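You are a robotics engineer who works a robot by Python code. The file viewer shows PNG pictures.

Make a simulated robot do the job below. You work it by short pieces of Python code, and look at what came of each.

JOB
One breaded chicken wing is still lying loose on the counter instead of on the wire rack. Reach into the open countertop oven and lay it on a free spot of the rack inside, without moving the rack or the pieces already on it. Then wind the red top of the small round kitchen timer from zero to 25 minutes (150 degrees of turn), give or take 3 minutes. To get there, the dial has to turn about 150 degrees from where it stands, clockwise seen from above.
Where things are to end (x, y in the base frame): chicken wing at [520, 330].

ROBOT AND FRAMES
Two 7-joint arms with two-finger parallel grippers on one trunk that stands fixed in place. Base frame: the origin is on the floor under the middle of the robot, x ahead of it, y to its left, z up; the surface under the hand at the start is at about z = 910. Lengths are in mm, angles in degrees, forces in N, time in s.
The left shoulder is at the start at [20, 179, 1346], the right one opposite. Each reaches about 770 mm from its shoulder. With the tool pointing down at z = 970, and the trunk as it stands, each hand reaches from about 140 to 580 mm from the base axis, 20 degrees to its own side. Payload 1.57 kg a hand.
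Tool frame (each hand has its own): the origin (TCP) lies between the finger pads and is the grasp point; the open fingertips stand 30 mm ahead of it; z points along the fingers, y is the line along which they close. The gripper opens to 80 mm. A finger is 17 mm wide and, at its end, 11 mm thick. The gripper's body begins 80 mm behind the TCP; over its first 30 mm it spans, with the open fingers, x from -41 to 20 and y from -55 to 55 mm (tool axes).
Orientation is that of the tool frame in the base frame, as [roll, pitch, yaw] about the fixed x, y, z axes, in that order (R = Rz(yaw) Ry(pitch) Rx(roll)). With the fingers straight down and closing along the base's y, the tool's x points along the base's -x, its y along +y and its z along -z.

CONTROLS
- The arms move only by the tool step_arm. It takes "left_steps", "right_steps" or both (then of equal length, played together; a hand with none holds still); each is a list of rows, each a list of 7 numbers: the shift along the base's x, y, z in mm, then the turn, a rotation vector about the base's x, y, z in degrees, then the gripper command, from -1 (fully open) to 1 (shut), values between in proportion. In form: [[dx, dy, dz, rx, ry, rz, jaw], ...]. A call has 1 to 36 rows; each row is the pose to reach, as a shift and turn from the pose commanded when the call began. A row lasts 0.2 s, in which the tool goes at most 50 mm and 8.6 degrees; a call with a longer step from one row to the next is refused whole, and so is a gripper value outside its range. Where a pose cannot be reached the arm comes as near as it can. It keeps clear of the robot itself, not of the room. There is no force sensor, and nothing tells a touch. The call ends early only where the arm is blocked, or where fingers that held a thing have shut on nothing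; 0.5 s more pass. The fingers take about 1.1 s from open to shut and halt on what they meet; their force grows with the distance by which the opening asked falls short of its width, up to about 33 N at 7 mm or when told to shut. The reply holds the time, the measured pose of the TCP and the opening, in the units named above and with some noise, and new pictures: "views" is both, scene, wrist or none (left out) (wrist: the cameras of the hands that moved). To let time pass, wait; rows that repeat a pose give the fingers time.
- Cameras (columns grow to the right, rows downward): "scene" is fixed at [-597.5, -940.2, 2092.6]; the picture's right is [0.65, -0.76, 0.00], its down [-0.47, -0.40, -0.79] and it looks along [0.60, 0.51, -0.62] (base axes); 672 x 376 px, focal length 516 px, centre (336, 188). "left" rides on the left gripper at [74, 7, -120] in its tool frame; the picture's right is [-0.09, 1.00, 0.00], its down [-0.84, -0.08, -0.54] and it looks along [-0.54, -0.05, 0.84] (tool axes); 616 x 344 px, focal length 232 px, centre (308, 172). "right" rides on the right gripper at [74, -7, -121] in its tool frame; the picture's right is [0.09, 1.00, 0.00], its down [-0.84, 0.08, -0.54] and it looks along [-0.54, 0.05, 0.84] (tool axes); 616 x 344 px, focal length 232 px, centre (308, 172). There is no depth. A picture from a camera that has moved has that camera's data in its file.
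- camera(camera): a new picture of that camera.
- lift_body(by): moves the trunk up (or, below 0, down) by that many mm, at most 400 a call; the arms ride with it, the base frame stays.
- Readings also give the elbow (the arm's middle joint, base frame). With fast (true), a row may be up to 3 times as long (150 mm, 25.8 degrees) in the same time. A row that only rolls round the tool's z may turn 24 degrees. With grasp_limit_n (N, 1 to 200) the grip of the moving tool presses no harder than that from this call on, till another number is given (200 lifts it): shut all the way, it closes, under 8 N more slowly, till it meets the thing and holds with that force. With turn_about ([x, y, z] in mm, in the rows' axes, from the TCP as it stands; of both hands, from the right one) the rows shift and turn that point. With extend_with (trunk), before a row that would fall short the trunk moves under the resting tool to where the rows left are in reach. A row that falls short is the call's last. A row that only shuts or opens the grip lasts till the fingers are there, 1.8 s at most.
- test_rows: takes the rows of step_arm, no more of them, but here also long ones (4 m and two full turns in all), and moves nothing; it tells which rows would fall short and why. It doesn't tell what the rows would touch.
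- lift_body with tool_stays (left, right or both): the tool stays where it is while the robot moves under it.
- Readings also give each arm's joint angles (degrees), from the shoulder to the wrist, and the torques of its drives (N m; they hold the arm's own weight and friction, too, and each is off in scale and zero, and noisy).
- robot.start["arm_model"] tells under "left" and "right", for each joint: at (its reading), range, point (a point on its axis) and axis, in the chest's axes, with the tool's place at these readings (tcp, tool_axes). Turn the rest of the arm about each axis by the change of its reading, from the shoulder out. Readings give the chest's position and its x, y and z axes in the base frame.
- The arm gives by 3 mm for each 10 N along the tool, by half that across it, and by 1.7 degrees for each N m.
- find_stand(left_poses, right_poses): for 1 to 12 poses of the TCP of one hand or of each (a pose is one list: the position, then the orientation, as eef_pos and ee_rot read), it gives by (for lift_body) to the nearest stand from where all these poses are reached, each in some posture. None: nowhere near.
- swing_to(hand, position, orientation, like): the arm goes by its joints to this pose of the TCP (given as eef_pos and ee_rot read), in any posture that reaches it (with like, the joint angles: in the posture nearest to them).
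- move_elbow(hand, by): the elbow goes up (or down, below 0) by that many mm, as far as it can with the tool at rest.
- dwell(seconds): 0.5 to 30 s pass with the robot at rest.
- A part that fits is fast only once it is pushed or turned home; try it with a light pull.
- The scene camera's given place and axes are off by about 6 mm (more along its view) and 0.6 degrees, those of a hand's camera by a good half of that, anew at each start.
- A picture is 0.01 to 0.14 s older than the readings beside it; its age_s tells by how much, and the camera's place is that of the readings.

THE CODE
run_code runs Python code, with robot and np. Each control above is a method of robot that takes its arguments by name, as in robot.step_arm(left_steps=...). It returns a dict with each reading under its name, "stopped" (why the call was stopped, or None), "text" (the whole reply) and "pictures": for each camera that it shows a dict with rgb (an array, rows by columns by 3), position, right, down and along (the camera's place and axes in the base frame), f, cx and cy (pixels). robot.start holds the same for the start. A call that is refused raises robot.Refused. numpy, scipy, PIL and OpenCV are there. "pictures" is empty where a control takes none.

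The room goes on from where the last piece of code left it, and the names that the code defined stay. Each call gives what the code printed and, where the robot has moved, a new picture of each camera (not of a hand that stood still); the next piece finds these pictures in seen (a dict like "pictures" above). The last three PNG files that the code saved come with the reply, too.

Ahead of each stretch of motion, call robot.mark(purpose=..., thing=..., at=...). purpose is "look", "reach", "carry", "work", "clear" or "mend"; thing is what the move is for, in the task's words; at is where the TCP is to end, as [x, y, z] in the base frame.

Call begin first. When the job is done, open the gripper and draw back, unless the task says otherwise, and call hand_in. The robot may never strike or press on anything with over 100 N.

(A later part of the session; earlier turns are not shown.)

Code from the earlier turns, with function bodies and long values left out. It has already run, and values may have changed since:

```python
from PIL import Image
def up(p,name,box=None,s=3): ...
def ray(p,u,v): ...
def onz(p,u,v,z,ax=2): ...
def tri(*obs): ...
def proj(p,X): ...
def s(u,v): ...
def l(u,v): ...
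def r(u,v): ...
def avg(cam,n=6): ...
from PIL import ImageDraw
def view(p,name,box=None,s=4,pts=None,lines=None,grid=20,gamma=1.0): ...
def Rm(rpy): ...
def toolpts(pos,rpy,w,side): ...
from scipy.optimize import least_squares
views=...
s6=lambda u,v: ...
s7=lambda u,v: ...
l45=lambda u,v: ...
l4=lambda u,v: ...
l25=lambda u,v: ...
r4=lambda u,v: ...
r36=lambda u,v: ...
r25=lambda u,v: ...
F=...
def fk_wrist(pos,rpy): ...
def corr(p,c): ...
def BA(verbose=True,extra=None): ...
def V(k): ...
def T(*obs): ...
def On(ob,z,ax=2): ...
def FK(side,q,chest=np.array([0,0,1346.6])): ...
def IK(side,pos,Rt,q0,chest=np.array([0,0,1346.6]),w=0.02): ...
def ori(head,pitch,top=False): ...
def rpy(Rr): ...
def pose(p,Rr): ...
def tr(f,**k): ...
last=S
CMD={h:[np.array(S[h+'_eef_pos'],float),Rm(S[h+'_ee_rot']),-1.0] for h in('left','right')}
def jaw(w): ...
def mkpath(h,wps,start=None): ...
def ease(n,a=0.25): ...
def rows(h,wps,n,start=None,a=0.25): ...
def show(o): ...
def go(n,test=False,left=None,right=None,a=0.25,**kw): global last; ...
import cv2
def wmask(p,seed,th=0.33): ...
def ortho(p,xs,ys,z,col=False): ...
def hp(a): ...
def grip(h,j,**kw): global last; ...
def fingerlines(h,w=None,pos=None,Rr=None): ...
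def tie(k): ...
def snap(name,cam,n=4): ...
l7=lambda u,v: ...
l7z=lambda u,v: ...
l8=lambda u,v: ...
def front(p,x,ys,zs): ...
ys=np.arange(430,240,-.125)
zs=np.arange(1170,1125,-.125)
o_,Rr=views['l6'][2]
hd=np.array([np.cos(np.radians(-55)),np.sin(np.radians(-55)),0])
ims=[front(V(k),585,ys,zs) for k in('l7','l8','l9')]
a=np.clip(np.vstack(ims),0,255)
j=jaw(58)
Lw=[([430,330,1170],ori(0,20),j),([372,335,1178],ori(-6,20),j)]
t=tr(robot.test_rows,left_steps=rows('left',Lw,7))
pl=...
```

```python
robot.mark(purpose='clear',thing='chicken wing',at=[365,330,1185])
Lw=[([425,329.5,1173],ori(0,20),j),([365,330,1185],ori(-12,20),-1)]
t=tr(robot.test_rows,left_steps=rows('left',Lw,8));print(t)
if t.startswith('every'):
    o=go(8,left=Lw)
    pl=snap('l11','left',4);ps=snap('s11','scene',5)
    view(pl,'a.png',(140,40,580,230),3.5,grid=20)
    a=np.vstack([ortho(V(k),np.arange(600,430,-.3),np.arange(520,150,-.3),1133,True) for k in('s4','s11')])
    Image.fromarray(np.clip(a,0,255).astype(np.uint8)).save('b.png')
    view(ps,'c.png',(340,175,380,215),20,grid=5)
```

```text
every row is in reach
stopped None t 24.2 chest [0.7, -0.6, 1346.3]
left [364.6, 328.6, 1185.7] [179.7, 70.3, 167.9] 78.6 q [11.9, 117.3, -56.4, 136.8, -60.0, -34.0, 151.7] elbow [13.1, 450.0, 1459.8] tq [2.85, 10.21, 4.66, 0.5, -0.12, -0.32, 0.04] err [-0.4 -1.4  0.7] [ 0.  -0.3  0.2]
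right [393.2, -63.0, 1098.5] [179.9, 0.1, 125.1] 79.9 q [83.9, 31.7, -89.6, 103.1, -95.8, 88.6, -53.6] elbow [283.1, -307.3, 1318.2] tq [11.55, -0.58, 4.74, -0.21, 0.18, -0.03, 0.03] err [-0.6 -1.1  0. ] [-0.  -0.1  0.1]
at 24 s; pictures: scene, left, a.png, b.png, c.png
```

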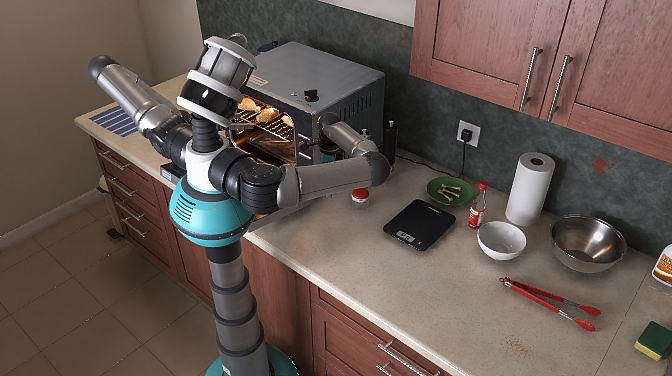

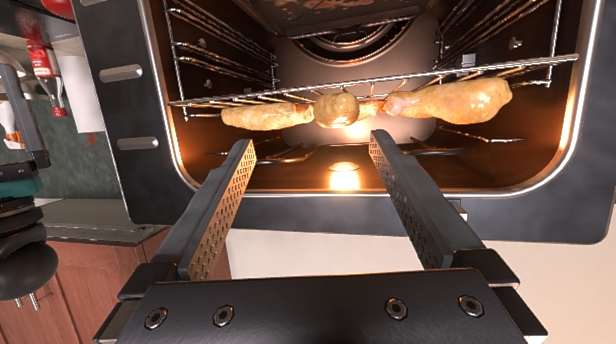

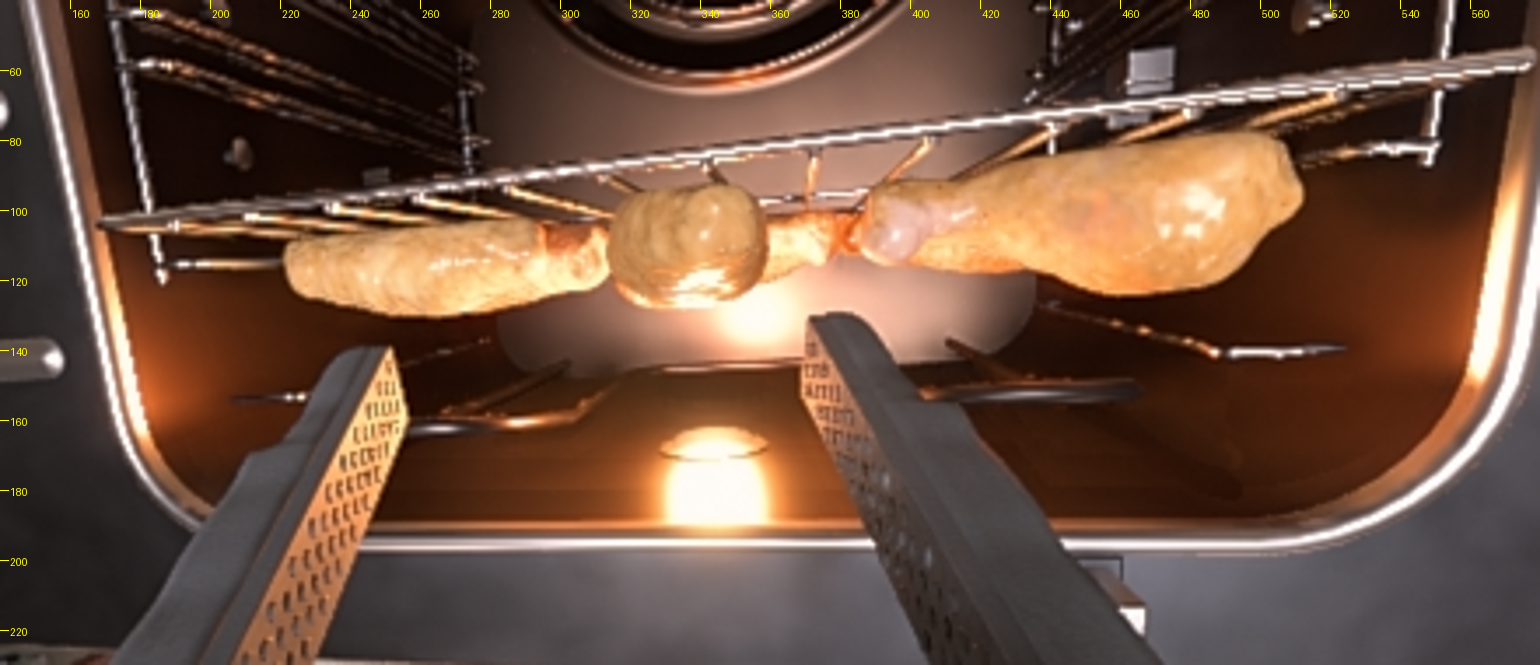

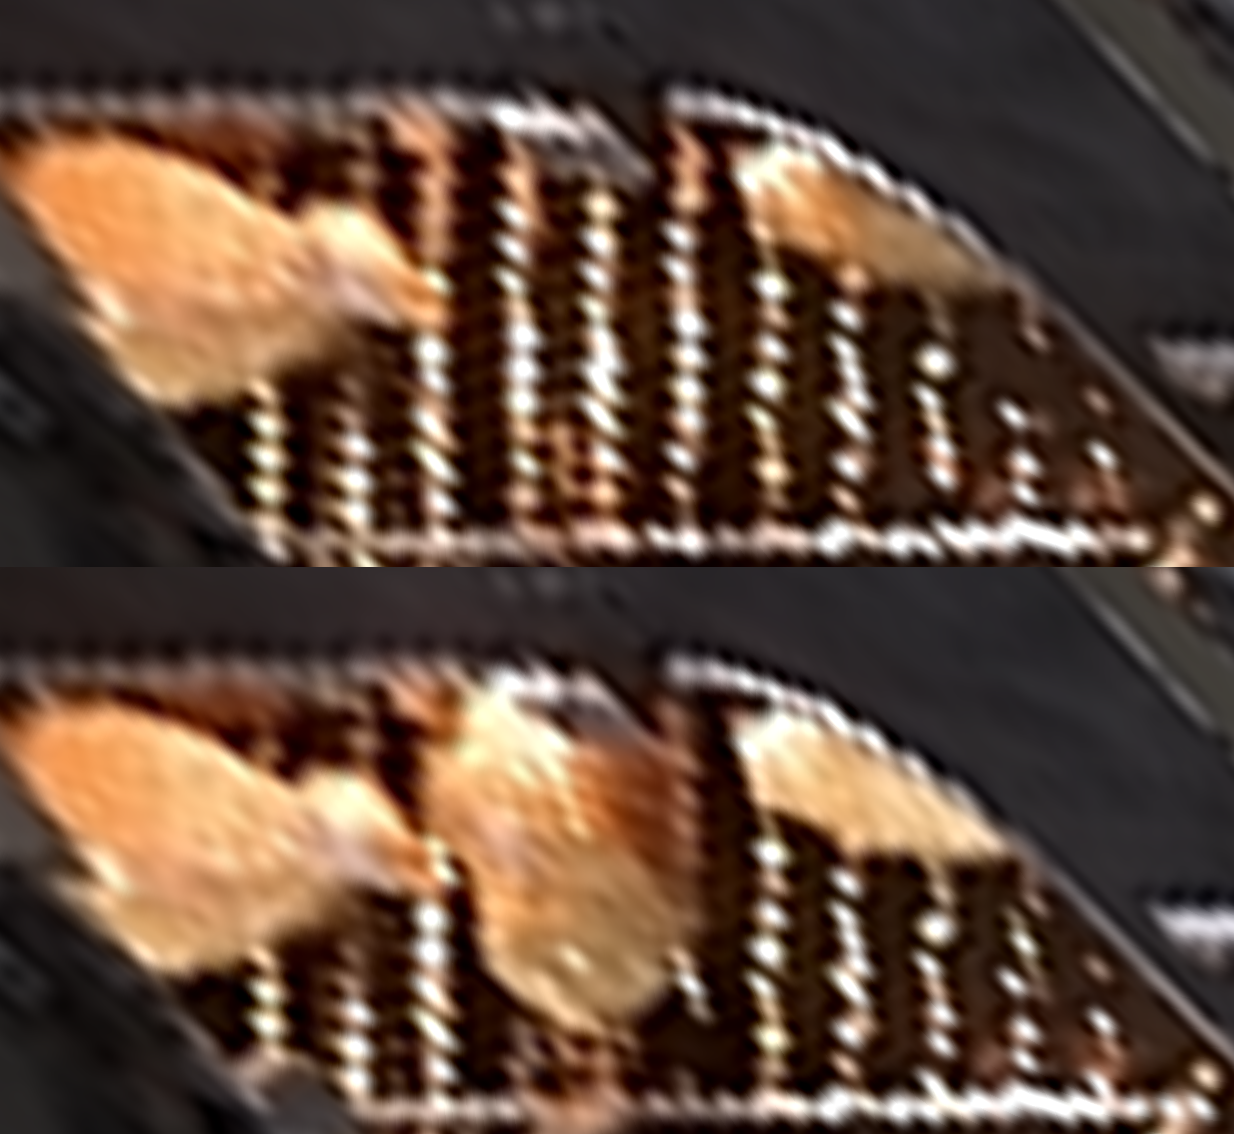

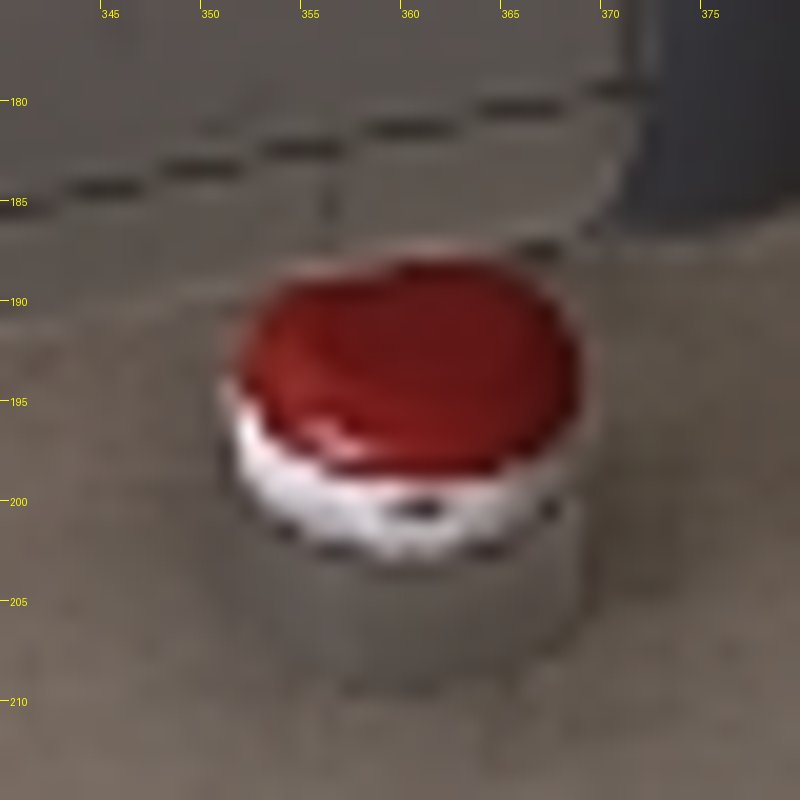

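```python
c12=lambda u,v:('l4',350+u/12,v/12); b7=lambda u,v:('r1',500+u/7,130+v/7); r5=lambda u,v:('r4',200+u/5,v/5); s20=lambda u,v:('s11',340+u/20,175+v/20)
seam=[c12(300,250),c12(400,180),c12(550,120),c12(700,93),c12(820,90),c12(900,105),c12(933,135),b7(607,600),b7(625,540),b7(700,455),b7(805,388),s20(285,532),s20(400,565),s20(490,550),s20(550,510)]
redb=[c12(285,450),c12(400,380),c12(550,320),c12(700,286),c12(820,280),c12(900,292),b7(720,660),b7(745,595),b7(805,538),r5(890,847),r5(930,823),r5(975,817),r5(1020,828),r5(1052,858),s20(280,445),s20(400,480),s20(520,460)]
def fit(x):
    return [np.linalg.norm(On(ob,x[3])[:2]-x[:2])-x[2] for ob in seam]+[np.linalg.norm(On(ob,x[4])[:2]-x[:2])-x[5] for ob in redb]
def circ(cx,cy,r_,z,n=361): t=np.radians(np.linspace(0,360,n));return np.c_[cx+r_*np.cos(t),cy+r_*np.sin(t),np.full(n,z)]
def fit2(x):
    out=[]
    for obs,r_,z in((seam,x[2],x[3]),(redb,x[5],x[4])):
        for k,u,v in obs:
            uv=proj(V(k),circ(x[0],x[1],r_,z,721)).T.astype(np.float64);d=uv-[u,v];i=np.argmin((d**2).sum(1))%720;tg=uv[i+1]-uv[i];tg/=np.linalg.norm(tg);out.append(d[i,0]*tg[1]-d[i,1]*tg[0])
    return out
f=least_squares(fit2,[541,-76,30,940,957,30],diff_step=1e-4);TM=f.x;print(TM,np.array(f.fun))
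def unwrap(k,cx=None,cy=None,r_=None):
    cx=TM[0] if cx is None else cx;cy=TM[1] if cy is None else cy;r_=r_ or TM[2]
    p=V(k);Zg,Ag=np.meshgrid(np.arange(966,906,-.33),np.radians(np.arange(0,360,.25)),indexing='ij')
    P=np.stack([cx+r_*np.cos(Ag),cy+r_*np.sin(Ag),Zg],-1);uv=proj(p,P)-.5
    im=cv2.remap(np.array(p['rgb'],np.float32),uv[0].astype(np.float32),uv[1].astype(np.float32),cv2.INTER_CUBIC)
    d=p['position']-P;im[(d[...,0]*np.cos(Ag)+d[...,1]*np.sin(Ag))<0]=0
    im=Image.fromarray(np.clip(im,0,255).astype(np.uint8));dr=ImageDraw.Draw(im)
    for a_ in range(0,360,30): dr.line([(a_*4,0),(a_*4,8)],fill='yellow');dr.text((a_*4+2,2),str(a_),fill='yellow')
    dr.text((4,160),k,fill='yellow');return np.array(im)
Image.fromarray(np.vstack([unwrap(k) for k in('l4','l7','l0','r0','r1','r2','r4','s0')])).save('a.png')
view(V('l4'),'b.png',(350,0,450,60),10,lines=[circ(*TM[:2],TM[2],TM[3]),circ(*TM[:2],TM[5],TM[4]),circ(*TM[:2],22,968)])
```

```text
[543.7 -74.4  31.1 943.9 959.3  29.9] [-0.3 -0.2  0.2  0.1  0.   0.3  0.4 -0.3 -0.6 -0.   0.3  0.4  0.4  0.2
 -0.2  0.5 -1.5 -0.8 -0.1  0.2  0.9 -0.   0.6  0.4 -0.2  0.5  0.2 -0.4
 -1.2  0.  -0.2 -0.1]
at 24 s; pictures: a.png, b.png
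```

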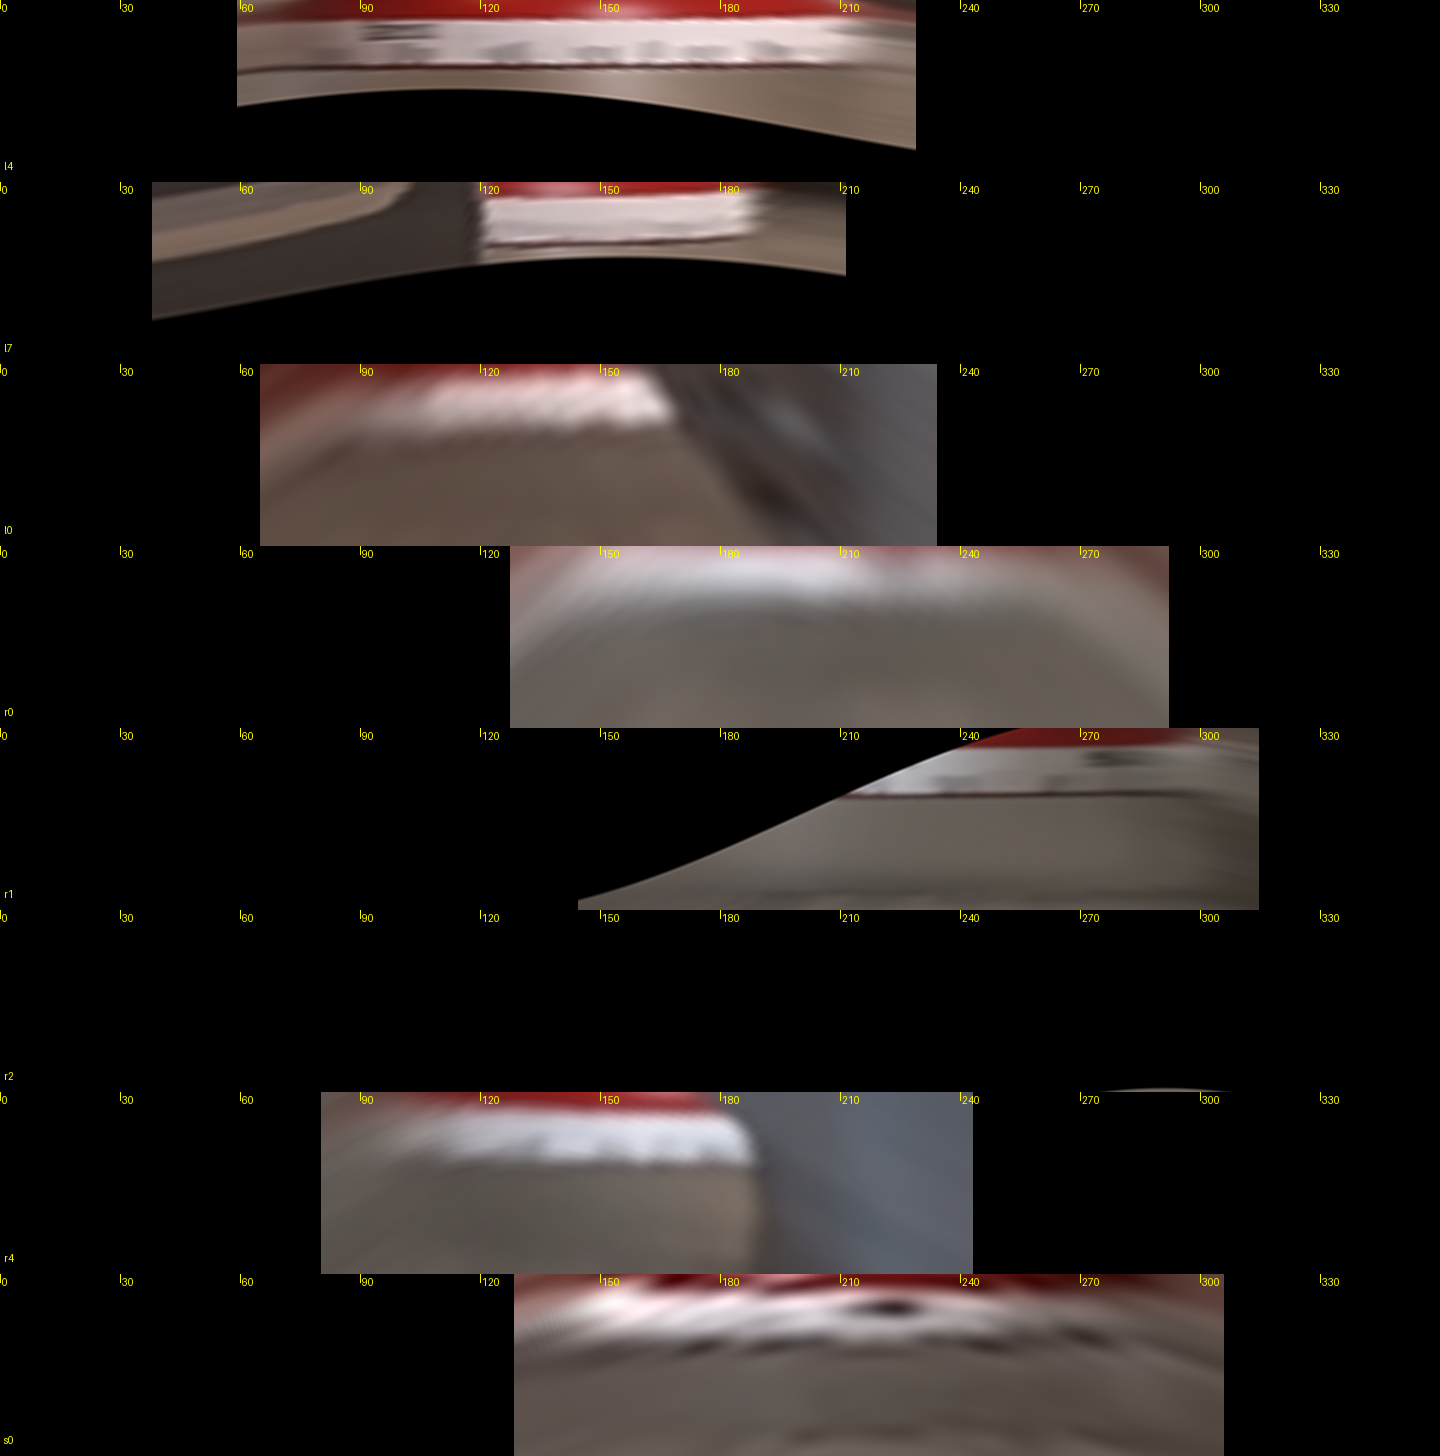

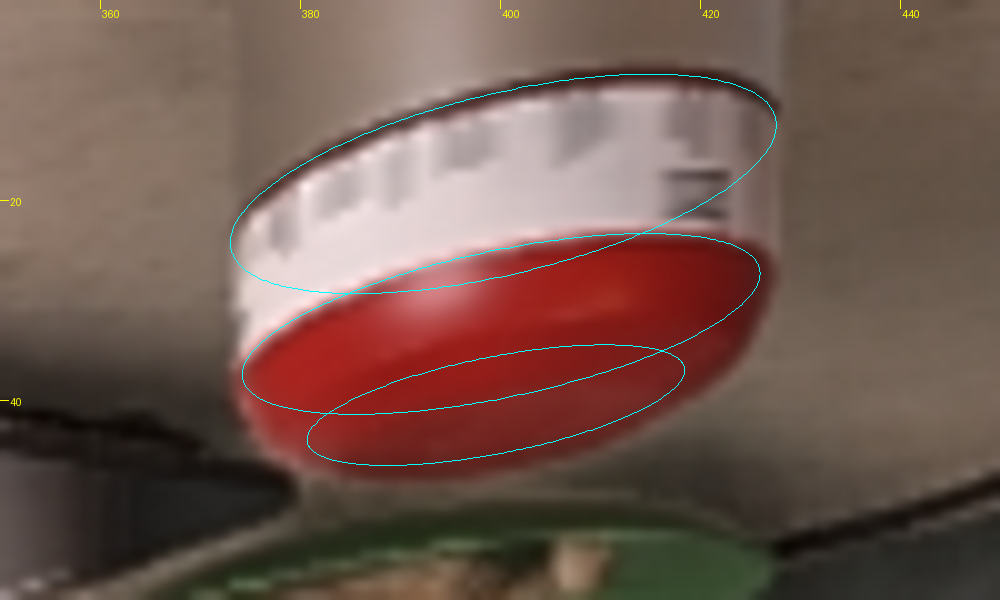

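```python
rp=np.array(last['right_eef_pos']);rR=Rm(last['right_ee_rot'])
ps=V('s11')
view(ps,'a.png',(285,125,335,170),22,grid=5,gamma=.55,pts=[rp+rR@np.array([x,-7,-121]) for x in(54,74,94)]+[rp+rR@np.array([74,-7+y,-121]) for y in(-20,20)])
view(V('s1'),'b.png',(340,110,410,215),11,grid=5,gamma=.7,lines=[circ(645.4,-8.6,26,z) for z in(911,1125)])
view(V('l5'),'c.png',(440,0,616,220),5,grid=10,lines=[circ(645.4,-8.6,26,z) for z in(980,1050,1125)])
for dz in(-60,-100,-140):
  for az in(215,210,205,200,-145,-150,-155,-160,-170):
    q0=np.array(last['right_joint angles']);q0[6]=-165 if az>0 else 165
    q,e=IK('right',np.array([543.5,-74.5,979]),ori(az-180,90),q0,chest=np.array([0.7,-.6,1346.3+dz]),w=.002)
    print(dz,az,q,round(e,1),FK('right',q,np.array([0,0,1346.3+dz]))[2][3])
```

```text
-60 215 [  83.9   13.1 -100.8   53.1  -90.    74.9 -172. ] 12.8 [ 307.7 -218.  1250.1]
-60 210 [  82.6   11.2  -98.1   47.7  -90.    77.2 -172. ] 5.4 [ 308.1 -208.1 1244.6]
-60 205 [  79.3    9.3  -89.4   42.8  -96.4   81.4 -171.1] 0.0 [ 306.9 -198.5 1232.1]
-60 200 [  79.2    9.3  -89.3   42.8  -96.5   81.5 -166.1] 0.0 [ 306.8 -198.5 1232. ]
-60 -145 [  65.6    4.   -48.    42.8 -135.6   95.6  172. ] 0.0 [ 293.7 -178.6 1183. ]
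-60 -150 [  61.9   -0.3  -32.5   42.8 -151.4   99.3  172. ] 0.0 [ 288.1 -162.3 1170.3]
-60 -155 [  60.1   -4.4  -20.5   42.3 -164.   101.   172. ] 1.1 [ 284.3 -147.1 1165.1]
-60 -160 [  78.9  -10.6  -38.8    2.  -143.5   83.8  172. ] 12.0 [ 301.9 -108.2 1253.4]
-60 -170 [  80.4   -8.5 -147.     2.   -30.7   81.9  172. ] 27.9 [ 297.8 -121.  1215.3]
-100 215 [  86.8   14.2  -97.1   54.9  -90.    80.3 -172. ] 10.9 [ 308.5 -223.4 1226.7]
-100 210 [  85.7   12.1  -94.8   49.4  -90.    82.4 -172. ] 3.1 [ 309.6 -212.9 1222.1]
-100 205 [  83.1   11.2  -88.4   46.9  -95.1   85.6 -169.2] 0.0 [ 309.2 -207.8 1212.2]
-100 200 [  83.1   11.2  -88.3   46.9  -95.2   85.6 -164.2] 0.0 [ 309.1 -207.8 1212.1]
-100 -145 [  66.9    3.6  -41.9   46.9 -139.6  102.7  172. ] 0.0 [ 296.6 -178.8 1151. ]
-100 -150 [  63.8   -0.7  -28.8   46.9 -153.7  105.9  172. ] 0.0 [ 292.  -161.7 1139.9]
-100 -155 [  83.7  -10.4  -79.9    2.  -101.3   88.2  167.4] 15.6 [ 300.2  -99.3 1220.3]
-100 -160 [  83.1  -10.7  -38.2    2.  -143.2   88.8  172. ] 15.6 [ 303.5 -107.8 1234.4]
-100 -170 [  84.6   -8.7 -147.     2.   -30.4   87.   172. ] 30.3 [ 302.  -120.  1195.9]
-140 215 [  89.7   14.8  -93.5   55.9  -90.    85.5 -172. ] 10.1 [ 308.7 -226.4 1202.8]
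-140 210 [  88.8   12.6  -91.7   50.3  -90.    87.5 -172. ] 1.9 [ 310.3 -215.2 1199.3]
-140 205 [  87.    12.   -87.3   48.7  -93.6   89.6 -168.3] 0.0 [ 310.4 -211.9 1192.4]
-140 200 [  87.    12.   -87.2   48.7  -93.6   89.7 -163.3] 0.0 [ 310.4 -211.9 1192.3]
-140 -145 [  69.6    3.   -38.4   48.7 -141.1  108.3  172. ] 0.0 [ 301.2 -177.1 1125.5]
-140 -150 [  66.9   -1.3  -26.4   48.7 -154.5  111.3  172. ] 0.0 [ 297.4 -160.  1115.3]
-140 -155 [  87.9  -10.4  -78.6    2.  -101.7   92.8  167.4] 17.3 [ 301.4  -99.1 1201.6]
-140 -160 [  88.9  -10.8 -143.8    2.   -36.4   91.7  172. ] 17.3 [ 302.4 -108.1 1177.9]
-140 -170 [  88.8   -8.9 -147.     2.   -30.1   91.6  172. ] 31.8 [ 304.8 -119.1 1176.8]
at 24 s; pictures: a.png, b.png, c.png
```

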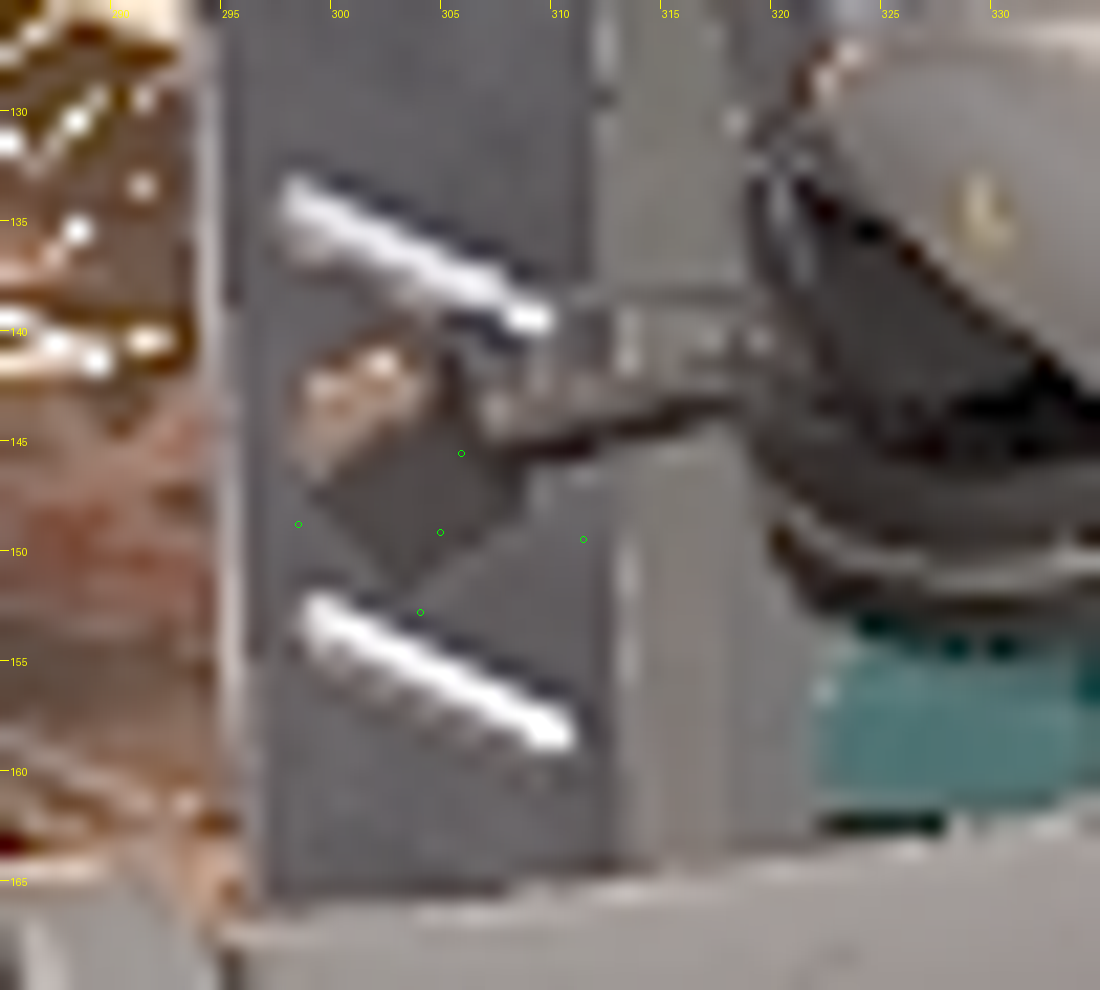

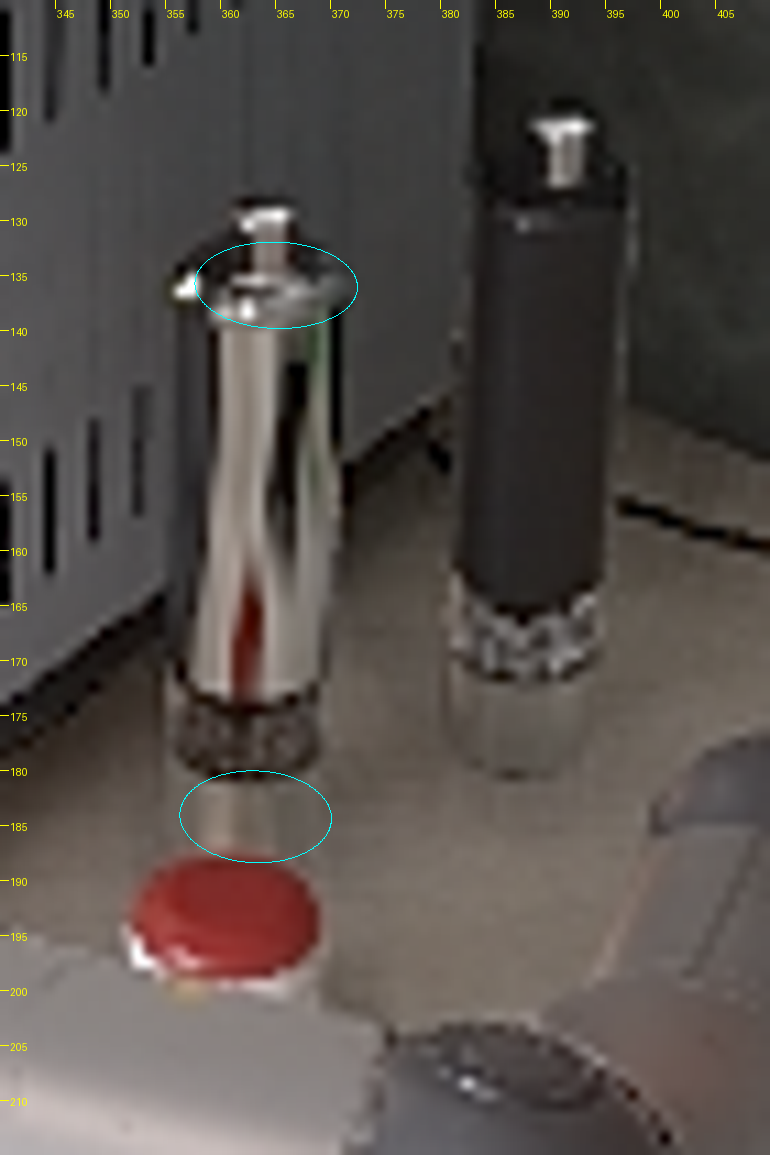

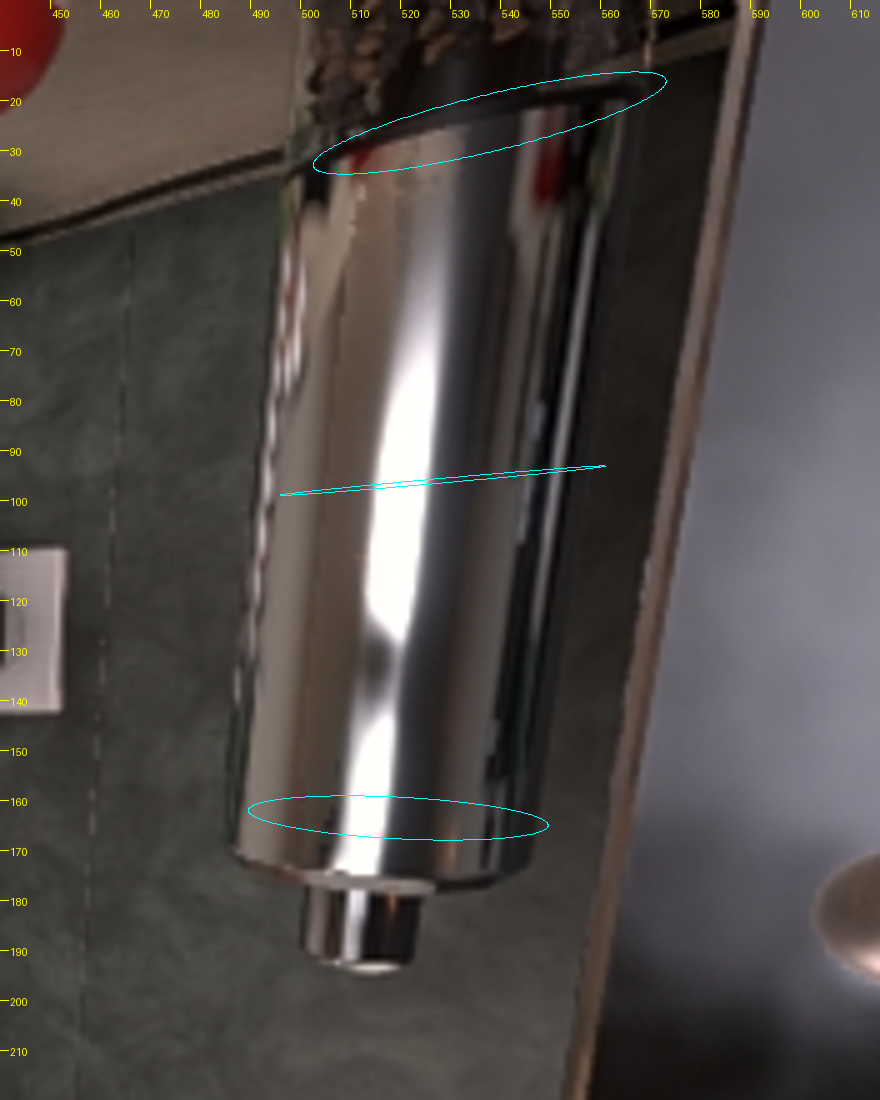

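```python
print('mill knob',T(('s1',340+266/11,110+212/11),('l5',440+358/5,964/5),('l4',1193/2.5,452/2.5),l45(1236,852),r36(750,887)))
print('mill knob',T(('s1',340+266/11,110+212/11),('l5',440+358/5,964/5)))
def hv(az): return ori(az-180,90)
def longrows(seq):
    out=[];az0=125.0
    for p_,az in seq: out.append([float(x) for x in np.r_[np.array(p_)-CMD['right'][0],0,0,az-az0,-1]])
    return out
for dz in(0,60,100):
    tp=[543.5,-74.5,979+dz]
    seq=[([460,-100,1060+dz],50),([520,-90,1030+dz],-5),([543.5,-74.5,1015+dz],0),(tp,0)]+[(tp,-a_) for a_ in(50,100,130,135,140,144,147,150,153,156)]
    print(dz,tr(robot.test_rows,right_steps=longrows(seq)))
    seq=[([460,-100,1060+dz],160),([543.5,-74.5,1015+dz],190),(tp,190)]+[(tp,a_) for a_ in(195,200,203,206,209,212)]
    print(dz,'A',tr(robot.test_rows,right_steps=longrows(seq)))
```

```text
mill knob (array([ 637.2,  -10.1, 1157.7]), [1.1, 2.3, 2.2, 3.7, 3.5])
mill knob (array([ 636.1,   -9.4, 1158.1]), [1.4, 1.4])
0 every row is in reach
0 A right hand would fall short: row 7, 8, 9 (row 7: joint 7 at its end (1 is at the shoulder); short by 2.0 mm and 4.0 degrees; another posture of the arm reaches the last pose; with extend_with the robot looks for a place from which the rows are in reach)
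60 every row is in reach
60 A right hand would fall short: row 9 (row 9: joint 7 at its end (1 is at the shoulder); short by 2.0 mm and 5.0 degrees; another posture of the arm reaches the last pose; with extend_with the robot looks for a place from which the rows are in reach)
100 every row is in reach
100 A right hand would fall short: row 9 (row 9: joint 7 at its end (1 is at the shoulder); short by 2.0 mm and 3.0 degrees; another posture of the arm reaches the last pose; with extend_with the robot looks for a place from which the rows are in reach)
at 24 s; pictures: scene
```

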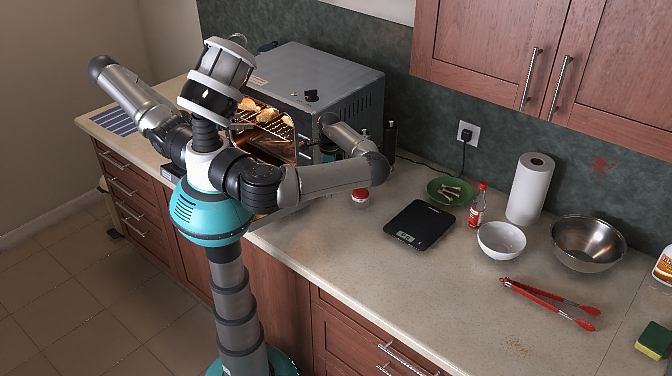

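```python
for dz in(0,50,100):
    tp=[543.5,-74.5,979+dz]
    seq=[([460,-100,1060+dz],50),([520,-90,1030+dz],-5),([543.5,-74.5,1015+dz],-5),(tp,-5)]+[(tp,-a_) for a_ in(50,100,130,140,150,155,160,165,170,175,180,190,200)]
    print(dz,[s_[1] for s_ in seq],tr(robot.test_rows,right_steps=longrows(seq)))
print(last['text'])
for h in('left','right'):
    p_,R_,_=FK(h,last[h+'_joint angles'],np.array(last['chest position']));print(p_,rpy(R_))
```

```text
0 [50, -5, -5, -5, -50, -100, -130, -140, -150, -155, -160, -165, -170, -175, -180, -190, -200] right hand would fall short: row 12, 13, 14, 15, 16, 17 (row 12: joint 5, 7 at its end (1 is at the shoulder); short by 2.0 mm and 7.0 degrees; another posture of the arm reaches the last pose; with extend_with the robot looks for a place from which the rows are in reach)
50 [50, -5, -5, -5, -50, -100, -130, -140, -150, -155, -160, -165, -170, -175, -180, -190, -200] right hand would fall short: row 11, 12, 13, 14, 15, 16, 17 (row 11: joint 5, 7 at its end (1 is at the shoulder); short by 1.0 mm and 4.0 degrees; another posture of the arm reaches the last pose; with extend_with the robot looks for a place from which the rows are in reach)
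100 [50, -5, -5, -5, -50, -100, -130, -140, -150, -155, -160, -165, -170, -175, -180, -190, -200] right hand would fall short: row 11, 12, 13, 14, 15, 16, 17 (row 11: joint 5, 7 at its end (1 is at the shoulder); short by 1.0 mm and 5.0 degrees; another posture of the arm reaches the last pose; with extend_with the robot looks for a place from which the rows are in reach)
clock: 24.2
left_eef_pos: [364.6, 328.6, 1185.7]
left_ee_rot: [179.7, 70.3, 167.9]
left_width: 78.6
left_joint angles: [11.9, 117.3, -56.4, 136.8, -60.0, -34.0, 151.7]
left_joint torques: [2.85, 10.21, 4.66, 0.5, -0.12, -0.32, 0.04]
left_elbow: [13.1, 450.0, 1459.8]
right_eef_pos: [393.2, -63.0, 1098.5]
right_ee_rot: [179.9, 0.1, 125.1]
right_width: 79.9
right_joint angles: [83.9, 31.7, -89.6, 103.1, -95.8, 88.6, -53.6]
right_joint torques: [11.55, -0.58, 4.74, -0.21, 0.18, -0.03, 0.03]
right_elbow: [283.1, -307.3, 1318.2]
left joints allow a turn about the tool's z of: [350.0, -180.0]
trunk travel left (down, up): [-399.0, 171.0]
chest position: [0.7, -0.6, 1346.3]
chest axes: [[1.0, 0.0, 0.0], [0.0, 1.0, 0.0], [0.0, 0.0, 1.0]]
[ 364.7  328.4 1184.3] [179.9  70.1 167.9]
[ 394.2  -63.6 1098.5] [-179.9    0.2  125.1]
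at 24 s; pictures: scene
```

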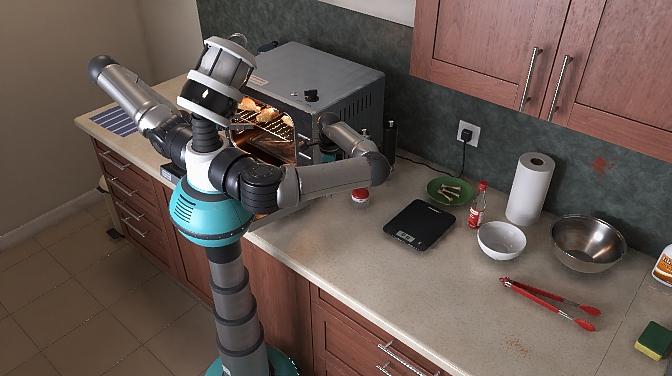

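```python
robot.mark(purpose='reach',thing='kitchen timer',at=[543,-75,979])
o=robot.lift_body(by=-70);last=o;
for h in CMD: CMD[h][0]=CMD[h][0]+[0,0,-70]
show(o)
Rw=[([490,-84,1024],hv(10),-1),([543.5,-74.5,1016],hv(0),-1)]
t=tr(robot.test_rows,right_steps=rows('right',Rw,20,a=.18));print(t)
if t.startswith('every') and abs(o['right_eef_pos'][2]-CMD['right'][0][2])<4:
    o=go(20,right=Rw,a=.18)
    pr=snap('r12','right',4);ps=snap('s12','scene',4)
    view(pr,'a.png',(230,50,390,190),8,grid=10,gamma=.7,lines=[circ(*TM[:2],TM[2],TM[3]),circ(*TM[:2],TM[5],TM[4]),circ(*TM[:2],TM[2],911)])
    view(pr,'b.png',(230,50,390,190),8,grid=10,gamma=.7)
    view(ps,'c.png',(320,110,410,215),10,grid=5,gamma=.7)
```

```text
stopped None t 25.6 chest [0.8, 0.4, 1275.6]
left [363.7, 329.1, 1114.9] [179.7, 70.2, 167.8] 78.6 q [10.9, 118.1, -55.8, 136.9, -60.5, -34.6, 152.7] elbow [13.2, 448.0, 1394.4] tq [2.83, 10.32, 4.05, 0.27, -0.29, -0.45, 0.05] err [-1.3 -0.9 -0.1] [ 0.1 -0.2  0.1]
right [394.1, -62.9, 1029.2] [179.9, 0.1, 125.1] 79.9 q [84.7, 31.7, -90.3, 103.1, -95.3, 88.1, -53.5] elbow [282.7, -307.0, 1250.1] tq [11.07, -1.25, 4.15, -0.6, 0.12, -0.17, -0.02] err [ 0.3 -1.   0.7] [-0.  -0.1  0.1]
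every row is in reach
stopped None t 30.1 chest [0.9, 0.4, 1275.5]
left [364.0, 330.3, 1115.1] [179.7, 70.2, 167.8] 78.6 q [10.9, 118.0, -55.8, 136.9, -60.5, -34.6, 152.6] elbow [14.2, 448.0, 1389.9] tq [3.87, 10.35, 4.39, 0.49, -0.28, -0.32, 0.13] err [-1.   0.3  0.1] [ 0.1 -0.2  0.1]
right [542.0, -74.0, 1016.3] [179.9, 0.0, 0.2] 79.9 q [82.7, 11.4, -85.2, 47.5, -97.6, 87.7, 35.8] elbow [308.6, -208.2, 1243.3] tq [14.3, -1.2, 4.13, 0.0, 0.22, -0.17, -0.01] err [-1.5  0.5  0.3] [-0.1 -0.   0.2]
at 30 s; pictures: scene, right, left, a.png, b.png, c.png
```

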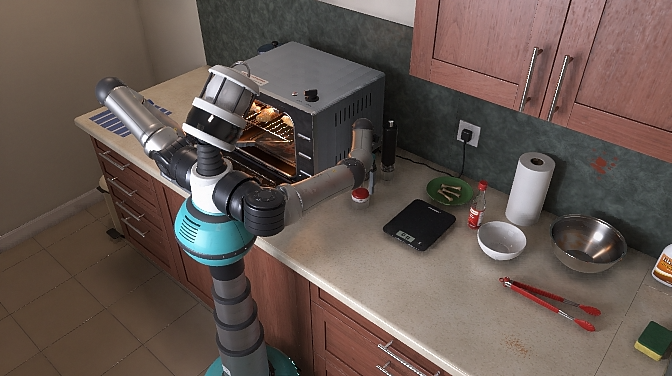

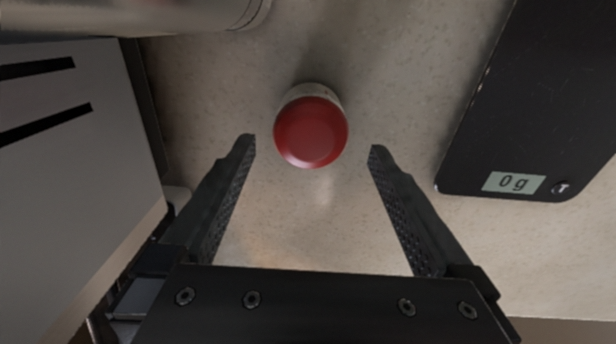

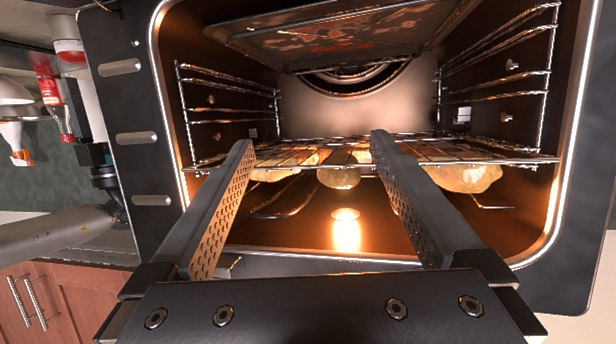

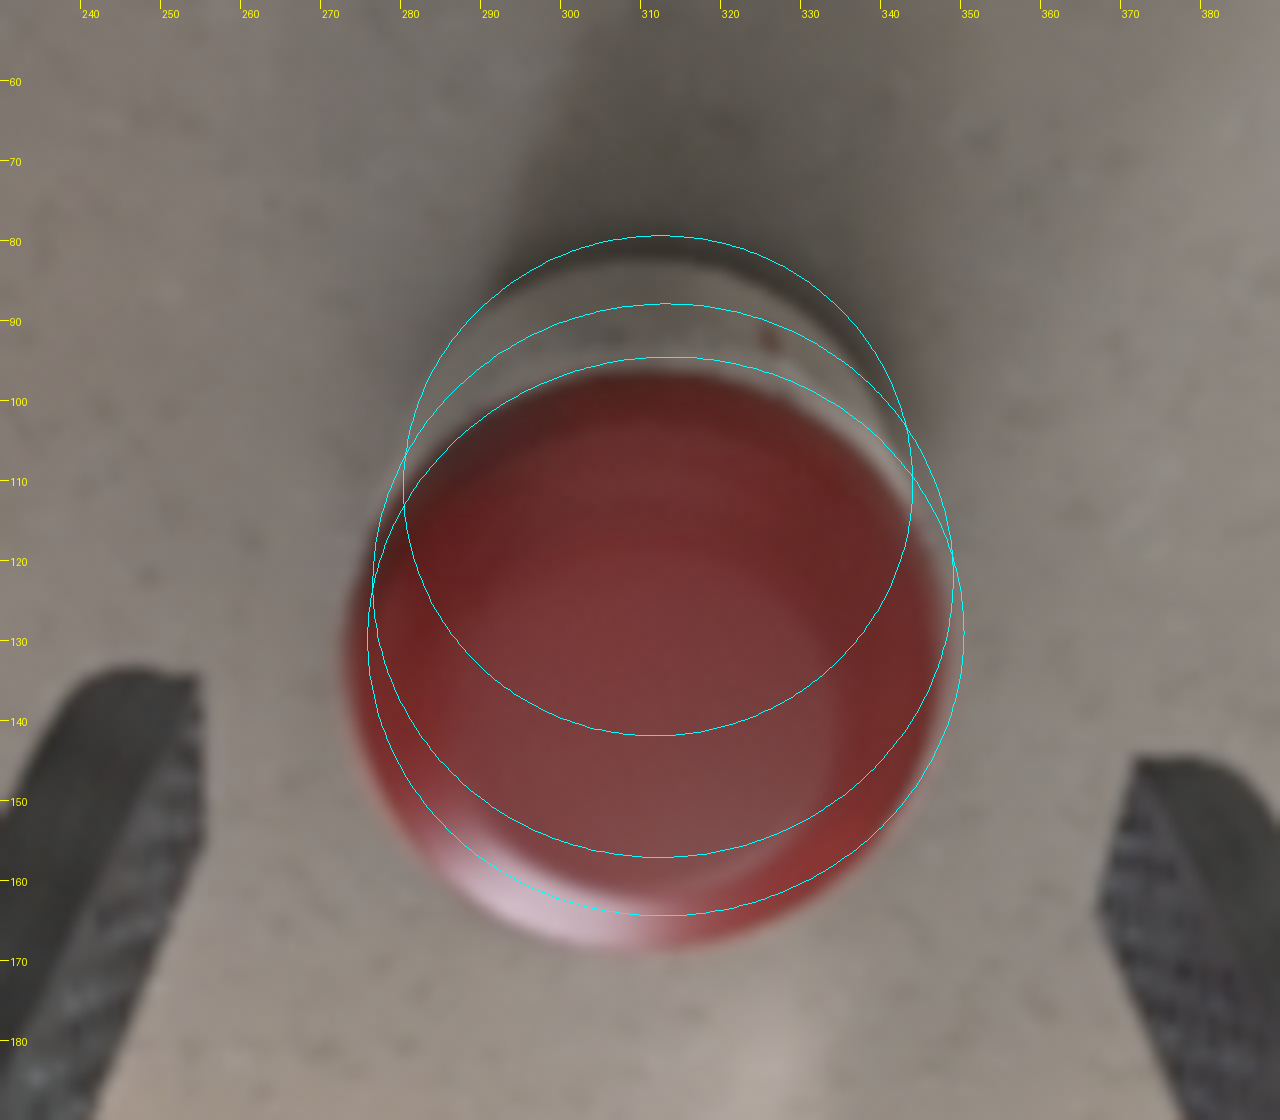

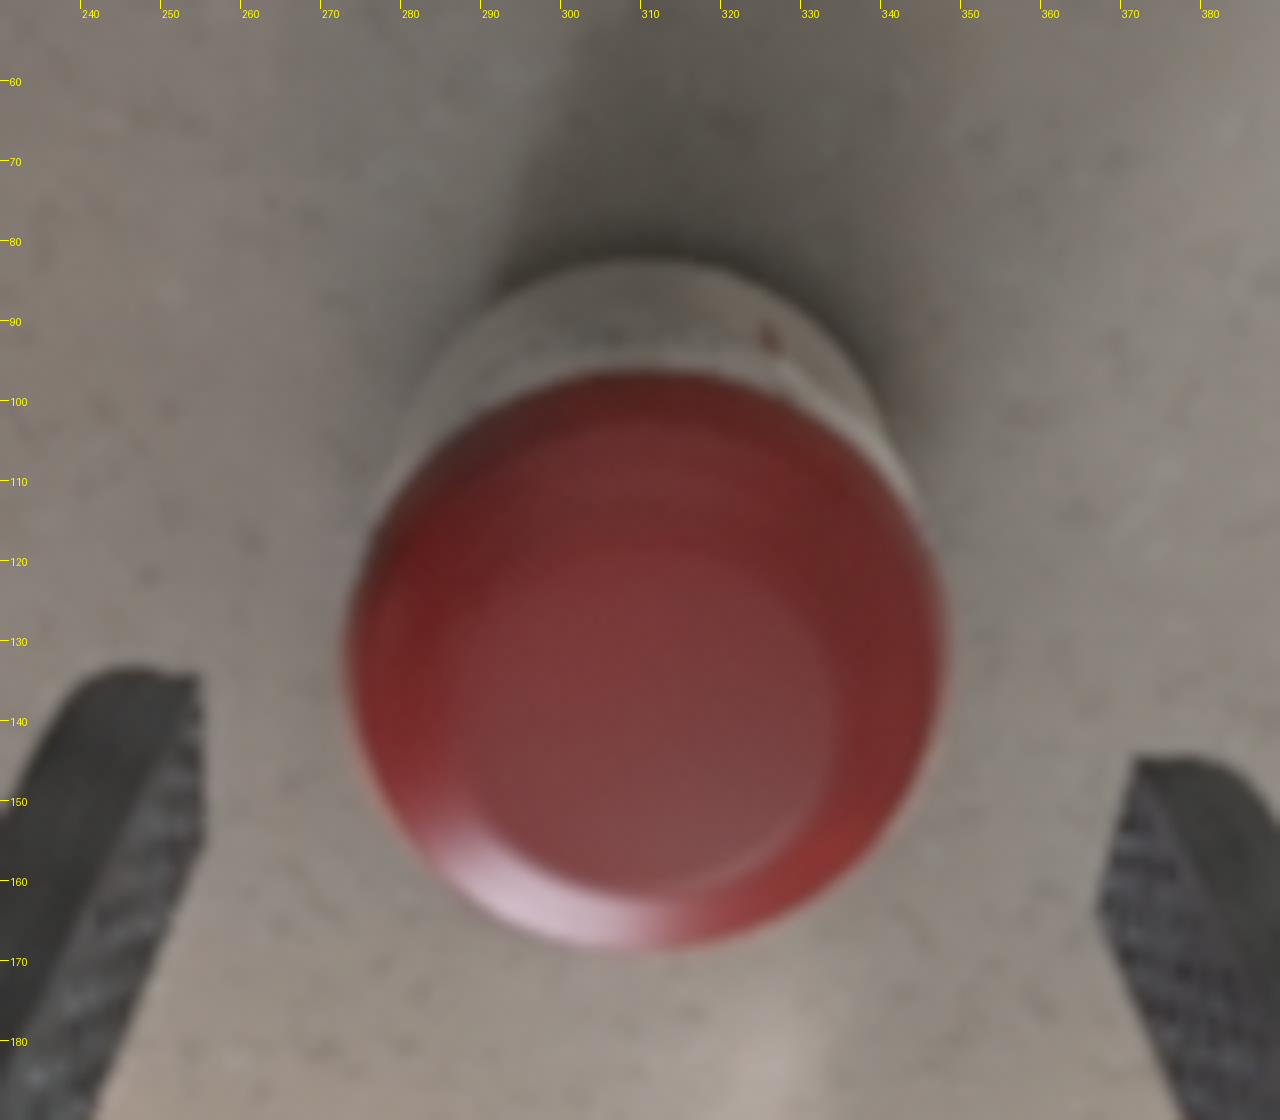

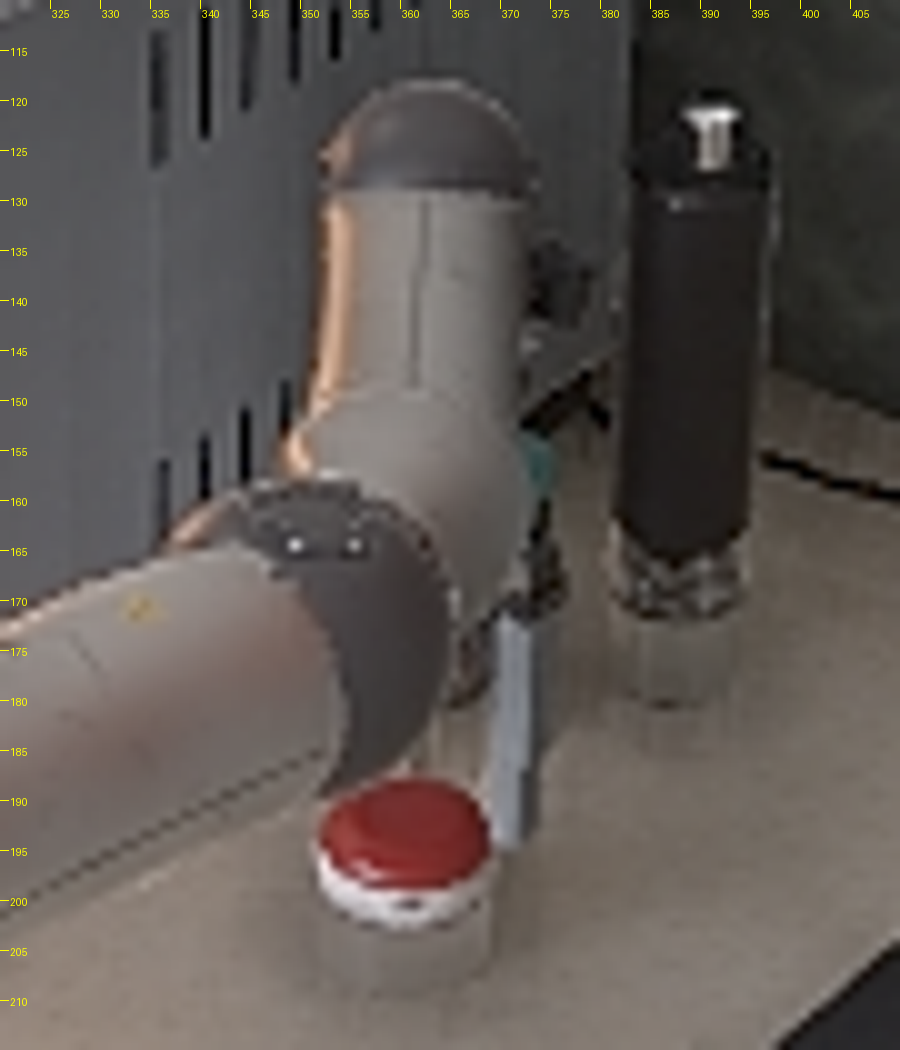

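```python
def circfit(obs,z,x0):
    f=least_squares(lambda x:[np.linalg.norm(On(ob,z)[:2]-x[:2])-x[2] for ob in obs],x0);return f.x,np.abs(f.fun).max().round(1)
r8=lambda u,v,k='r12':(k,230+u/8,50+v/8)
rim=[r8(*q) for q in[(650,368),(760,390),(860,455),(520,397),(420,470),(358,580),(343,660),(947,640),(925,540)]]
print(circfit(rim,959.5,[541,-73,30]))
print(circfit(rim+[r8(*q) for q in[(630,950),(480,900),(800,900),(385,800),(905,785)]],961,[541,-73,30]))
print('flat',circfit([r8(*q) for q in[(640,547),(836,715),(630,897),(448,715),(780,600),(510,590)]],972,[541,-73,18]))
print('base',circfit([r8(*q) for q in[(650,258),(760,283),(840,350),(880,420),(540,280),(470,335)]],912,[541,-73,30]))
print('pointer',On(r8(770,342),940))
print('display',T(('r12',481.5,189.5),*F['d1']),On(('r12',481.5,189.5),926.5))
robot.mark(purpose='reach',thing='kitchen timer',at=[542,-73,979])
o=go(4,right=[([542.5,-73,979.5],hv(0),-1)])
pr=snap('r13','right',4);pl=snap('l13','left',6);ps=snap('s13','scene',4)
view(pr,'a.png',(230,70,390,210),8,grid=10,gamma=.7,lines=fingerlines('right'))
view(pl,'b.png',(35,15,115,105),11,grid=10,gamma=.7)
view(pr,'c.png',None,2,gamma=.7)
```

```text
(array([542. , -72.6,  30.3]), np.float64(0.2))
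(array([541.9, -72.5,  30.4]), np.float64(1.2))
flat (array([541.6, -72. ,  18.4]), np.float64(0.2))
base (array([542.9, -73.2,  29.7]), np.float64(0.2))
pointer [571.1 -82.6 940. ]
display (array([ 482.6, -270. ,  927.3]), [2.1, 2.4, 0.8, 0.9]) [ 479.9 -270.4  926.5]
stopped None t 31.2 chest [0.9, 0.3, 1275.5]
left [364.1, 330.1, 1115.1] [179.7, 70.2, 167.8] 78.6 q [10.9, 118.0, -55.8, 136.9, -60.5, -34.6, 152.6] elbow [14.2, 448.0, 1389.9] tq [3.34, 10.91, 4.29, 0.58, -0.21, -0.37, 0.09] err [-0.9  0.1  0.1] [ 0.1 -0.2  0.1]
right [541.3, -73.6, 979.3] [180.0, 0.0, 0.2] 79.9 q [79.3, 10.2, -86.2, 44.8, -98.8, 83.9, 34.6] elbow [304.6, -201.2, 1223.0] tq [14.95, -1.19, 3.4, -0.37, 0.19, -0.11, -0.01] err [-1.2 -0.6 -0.2] [-0.  -0.   0.2]
at 31 s; pictures: scene, right, a.png, b.png, c.png
```

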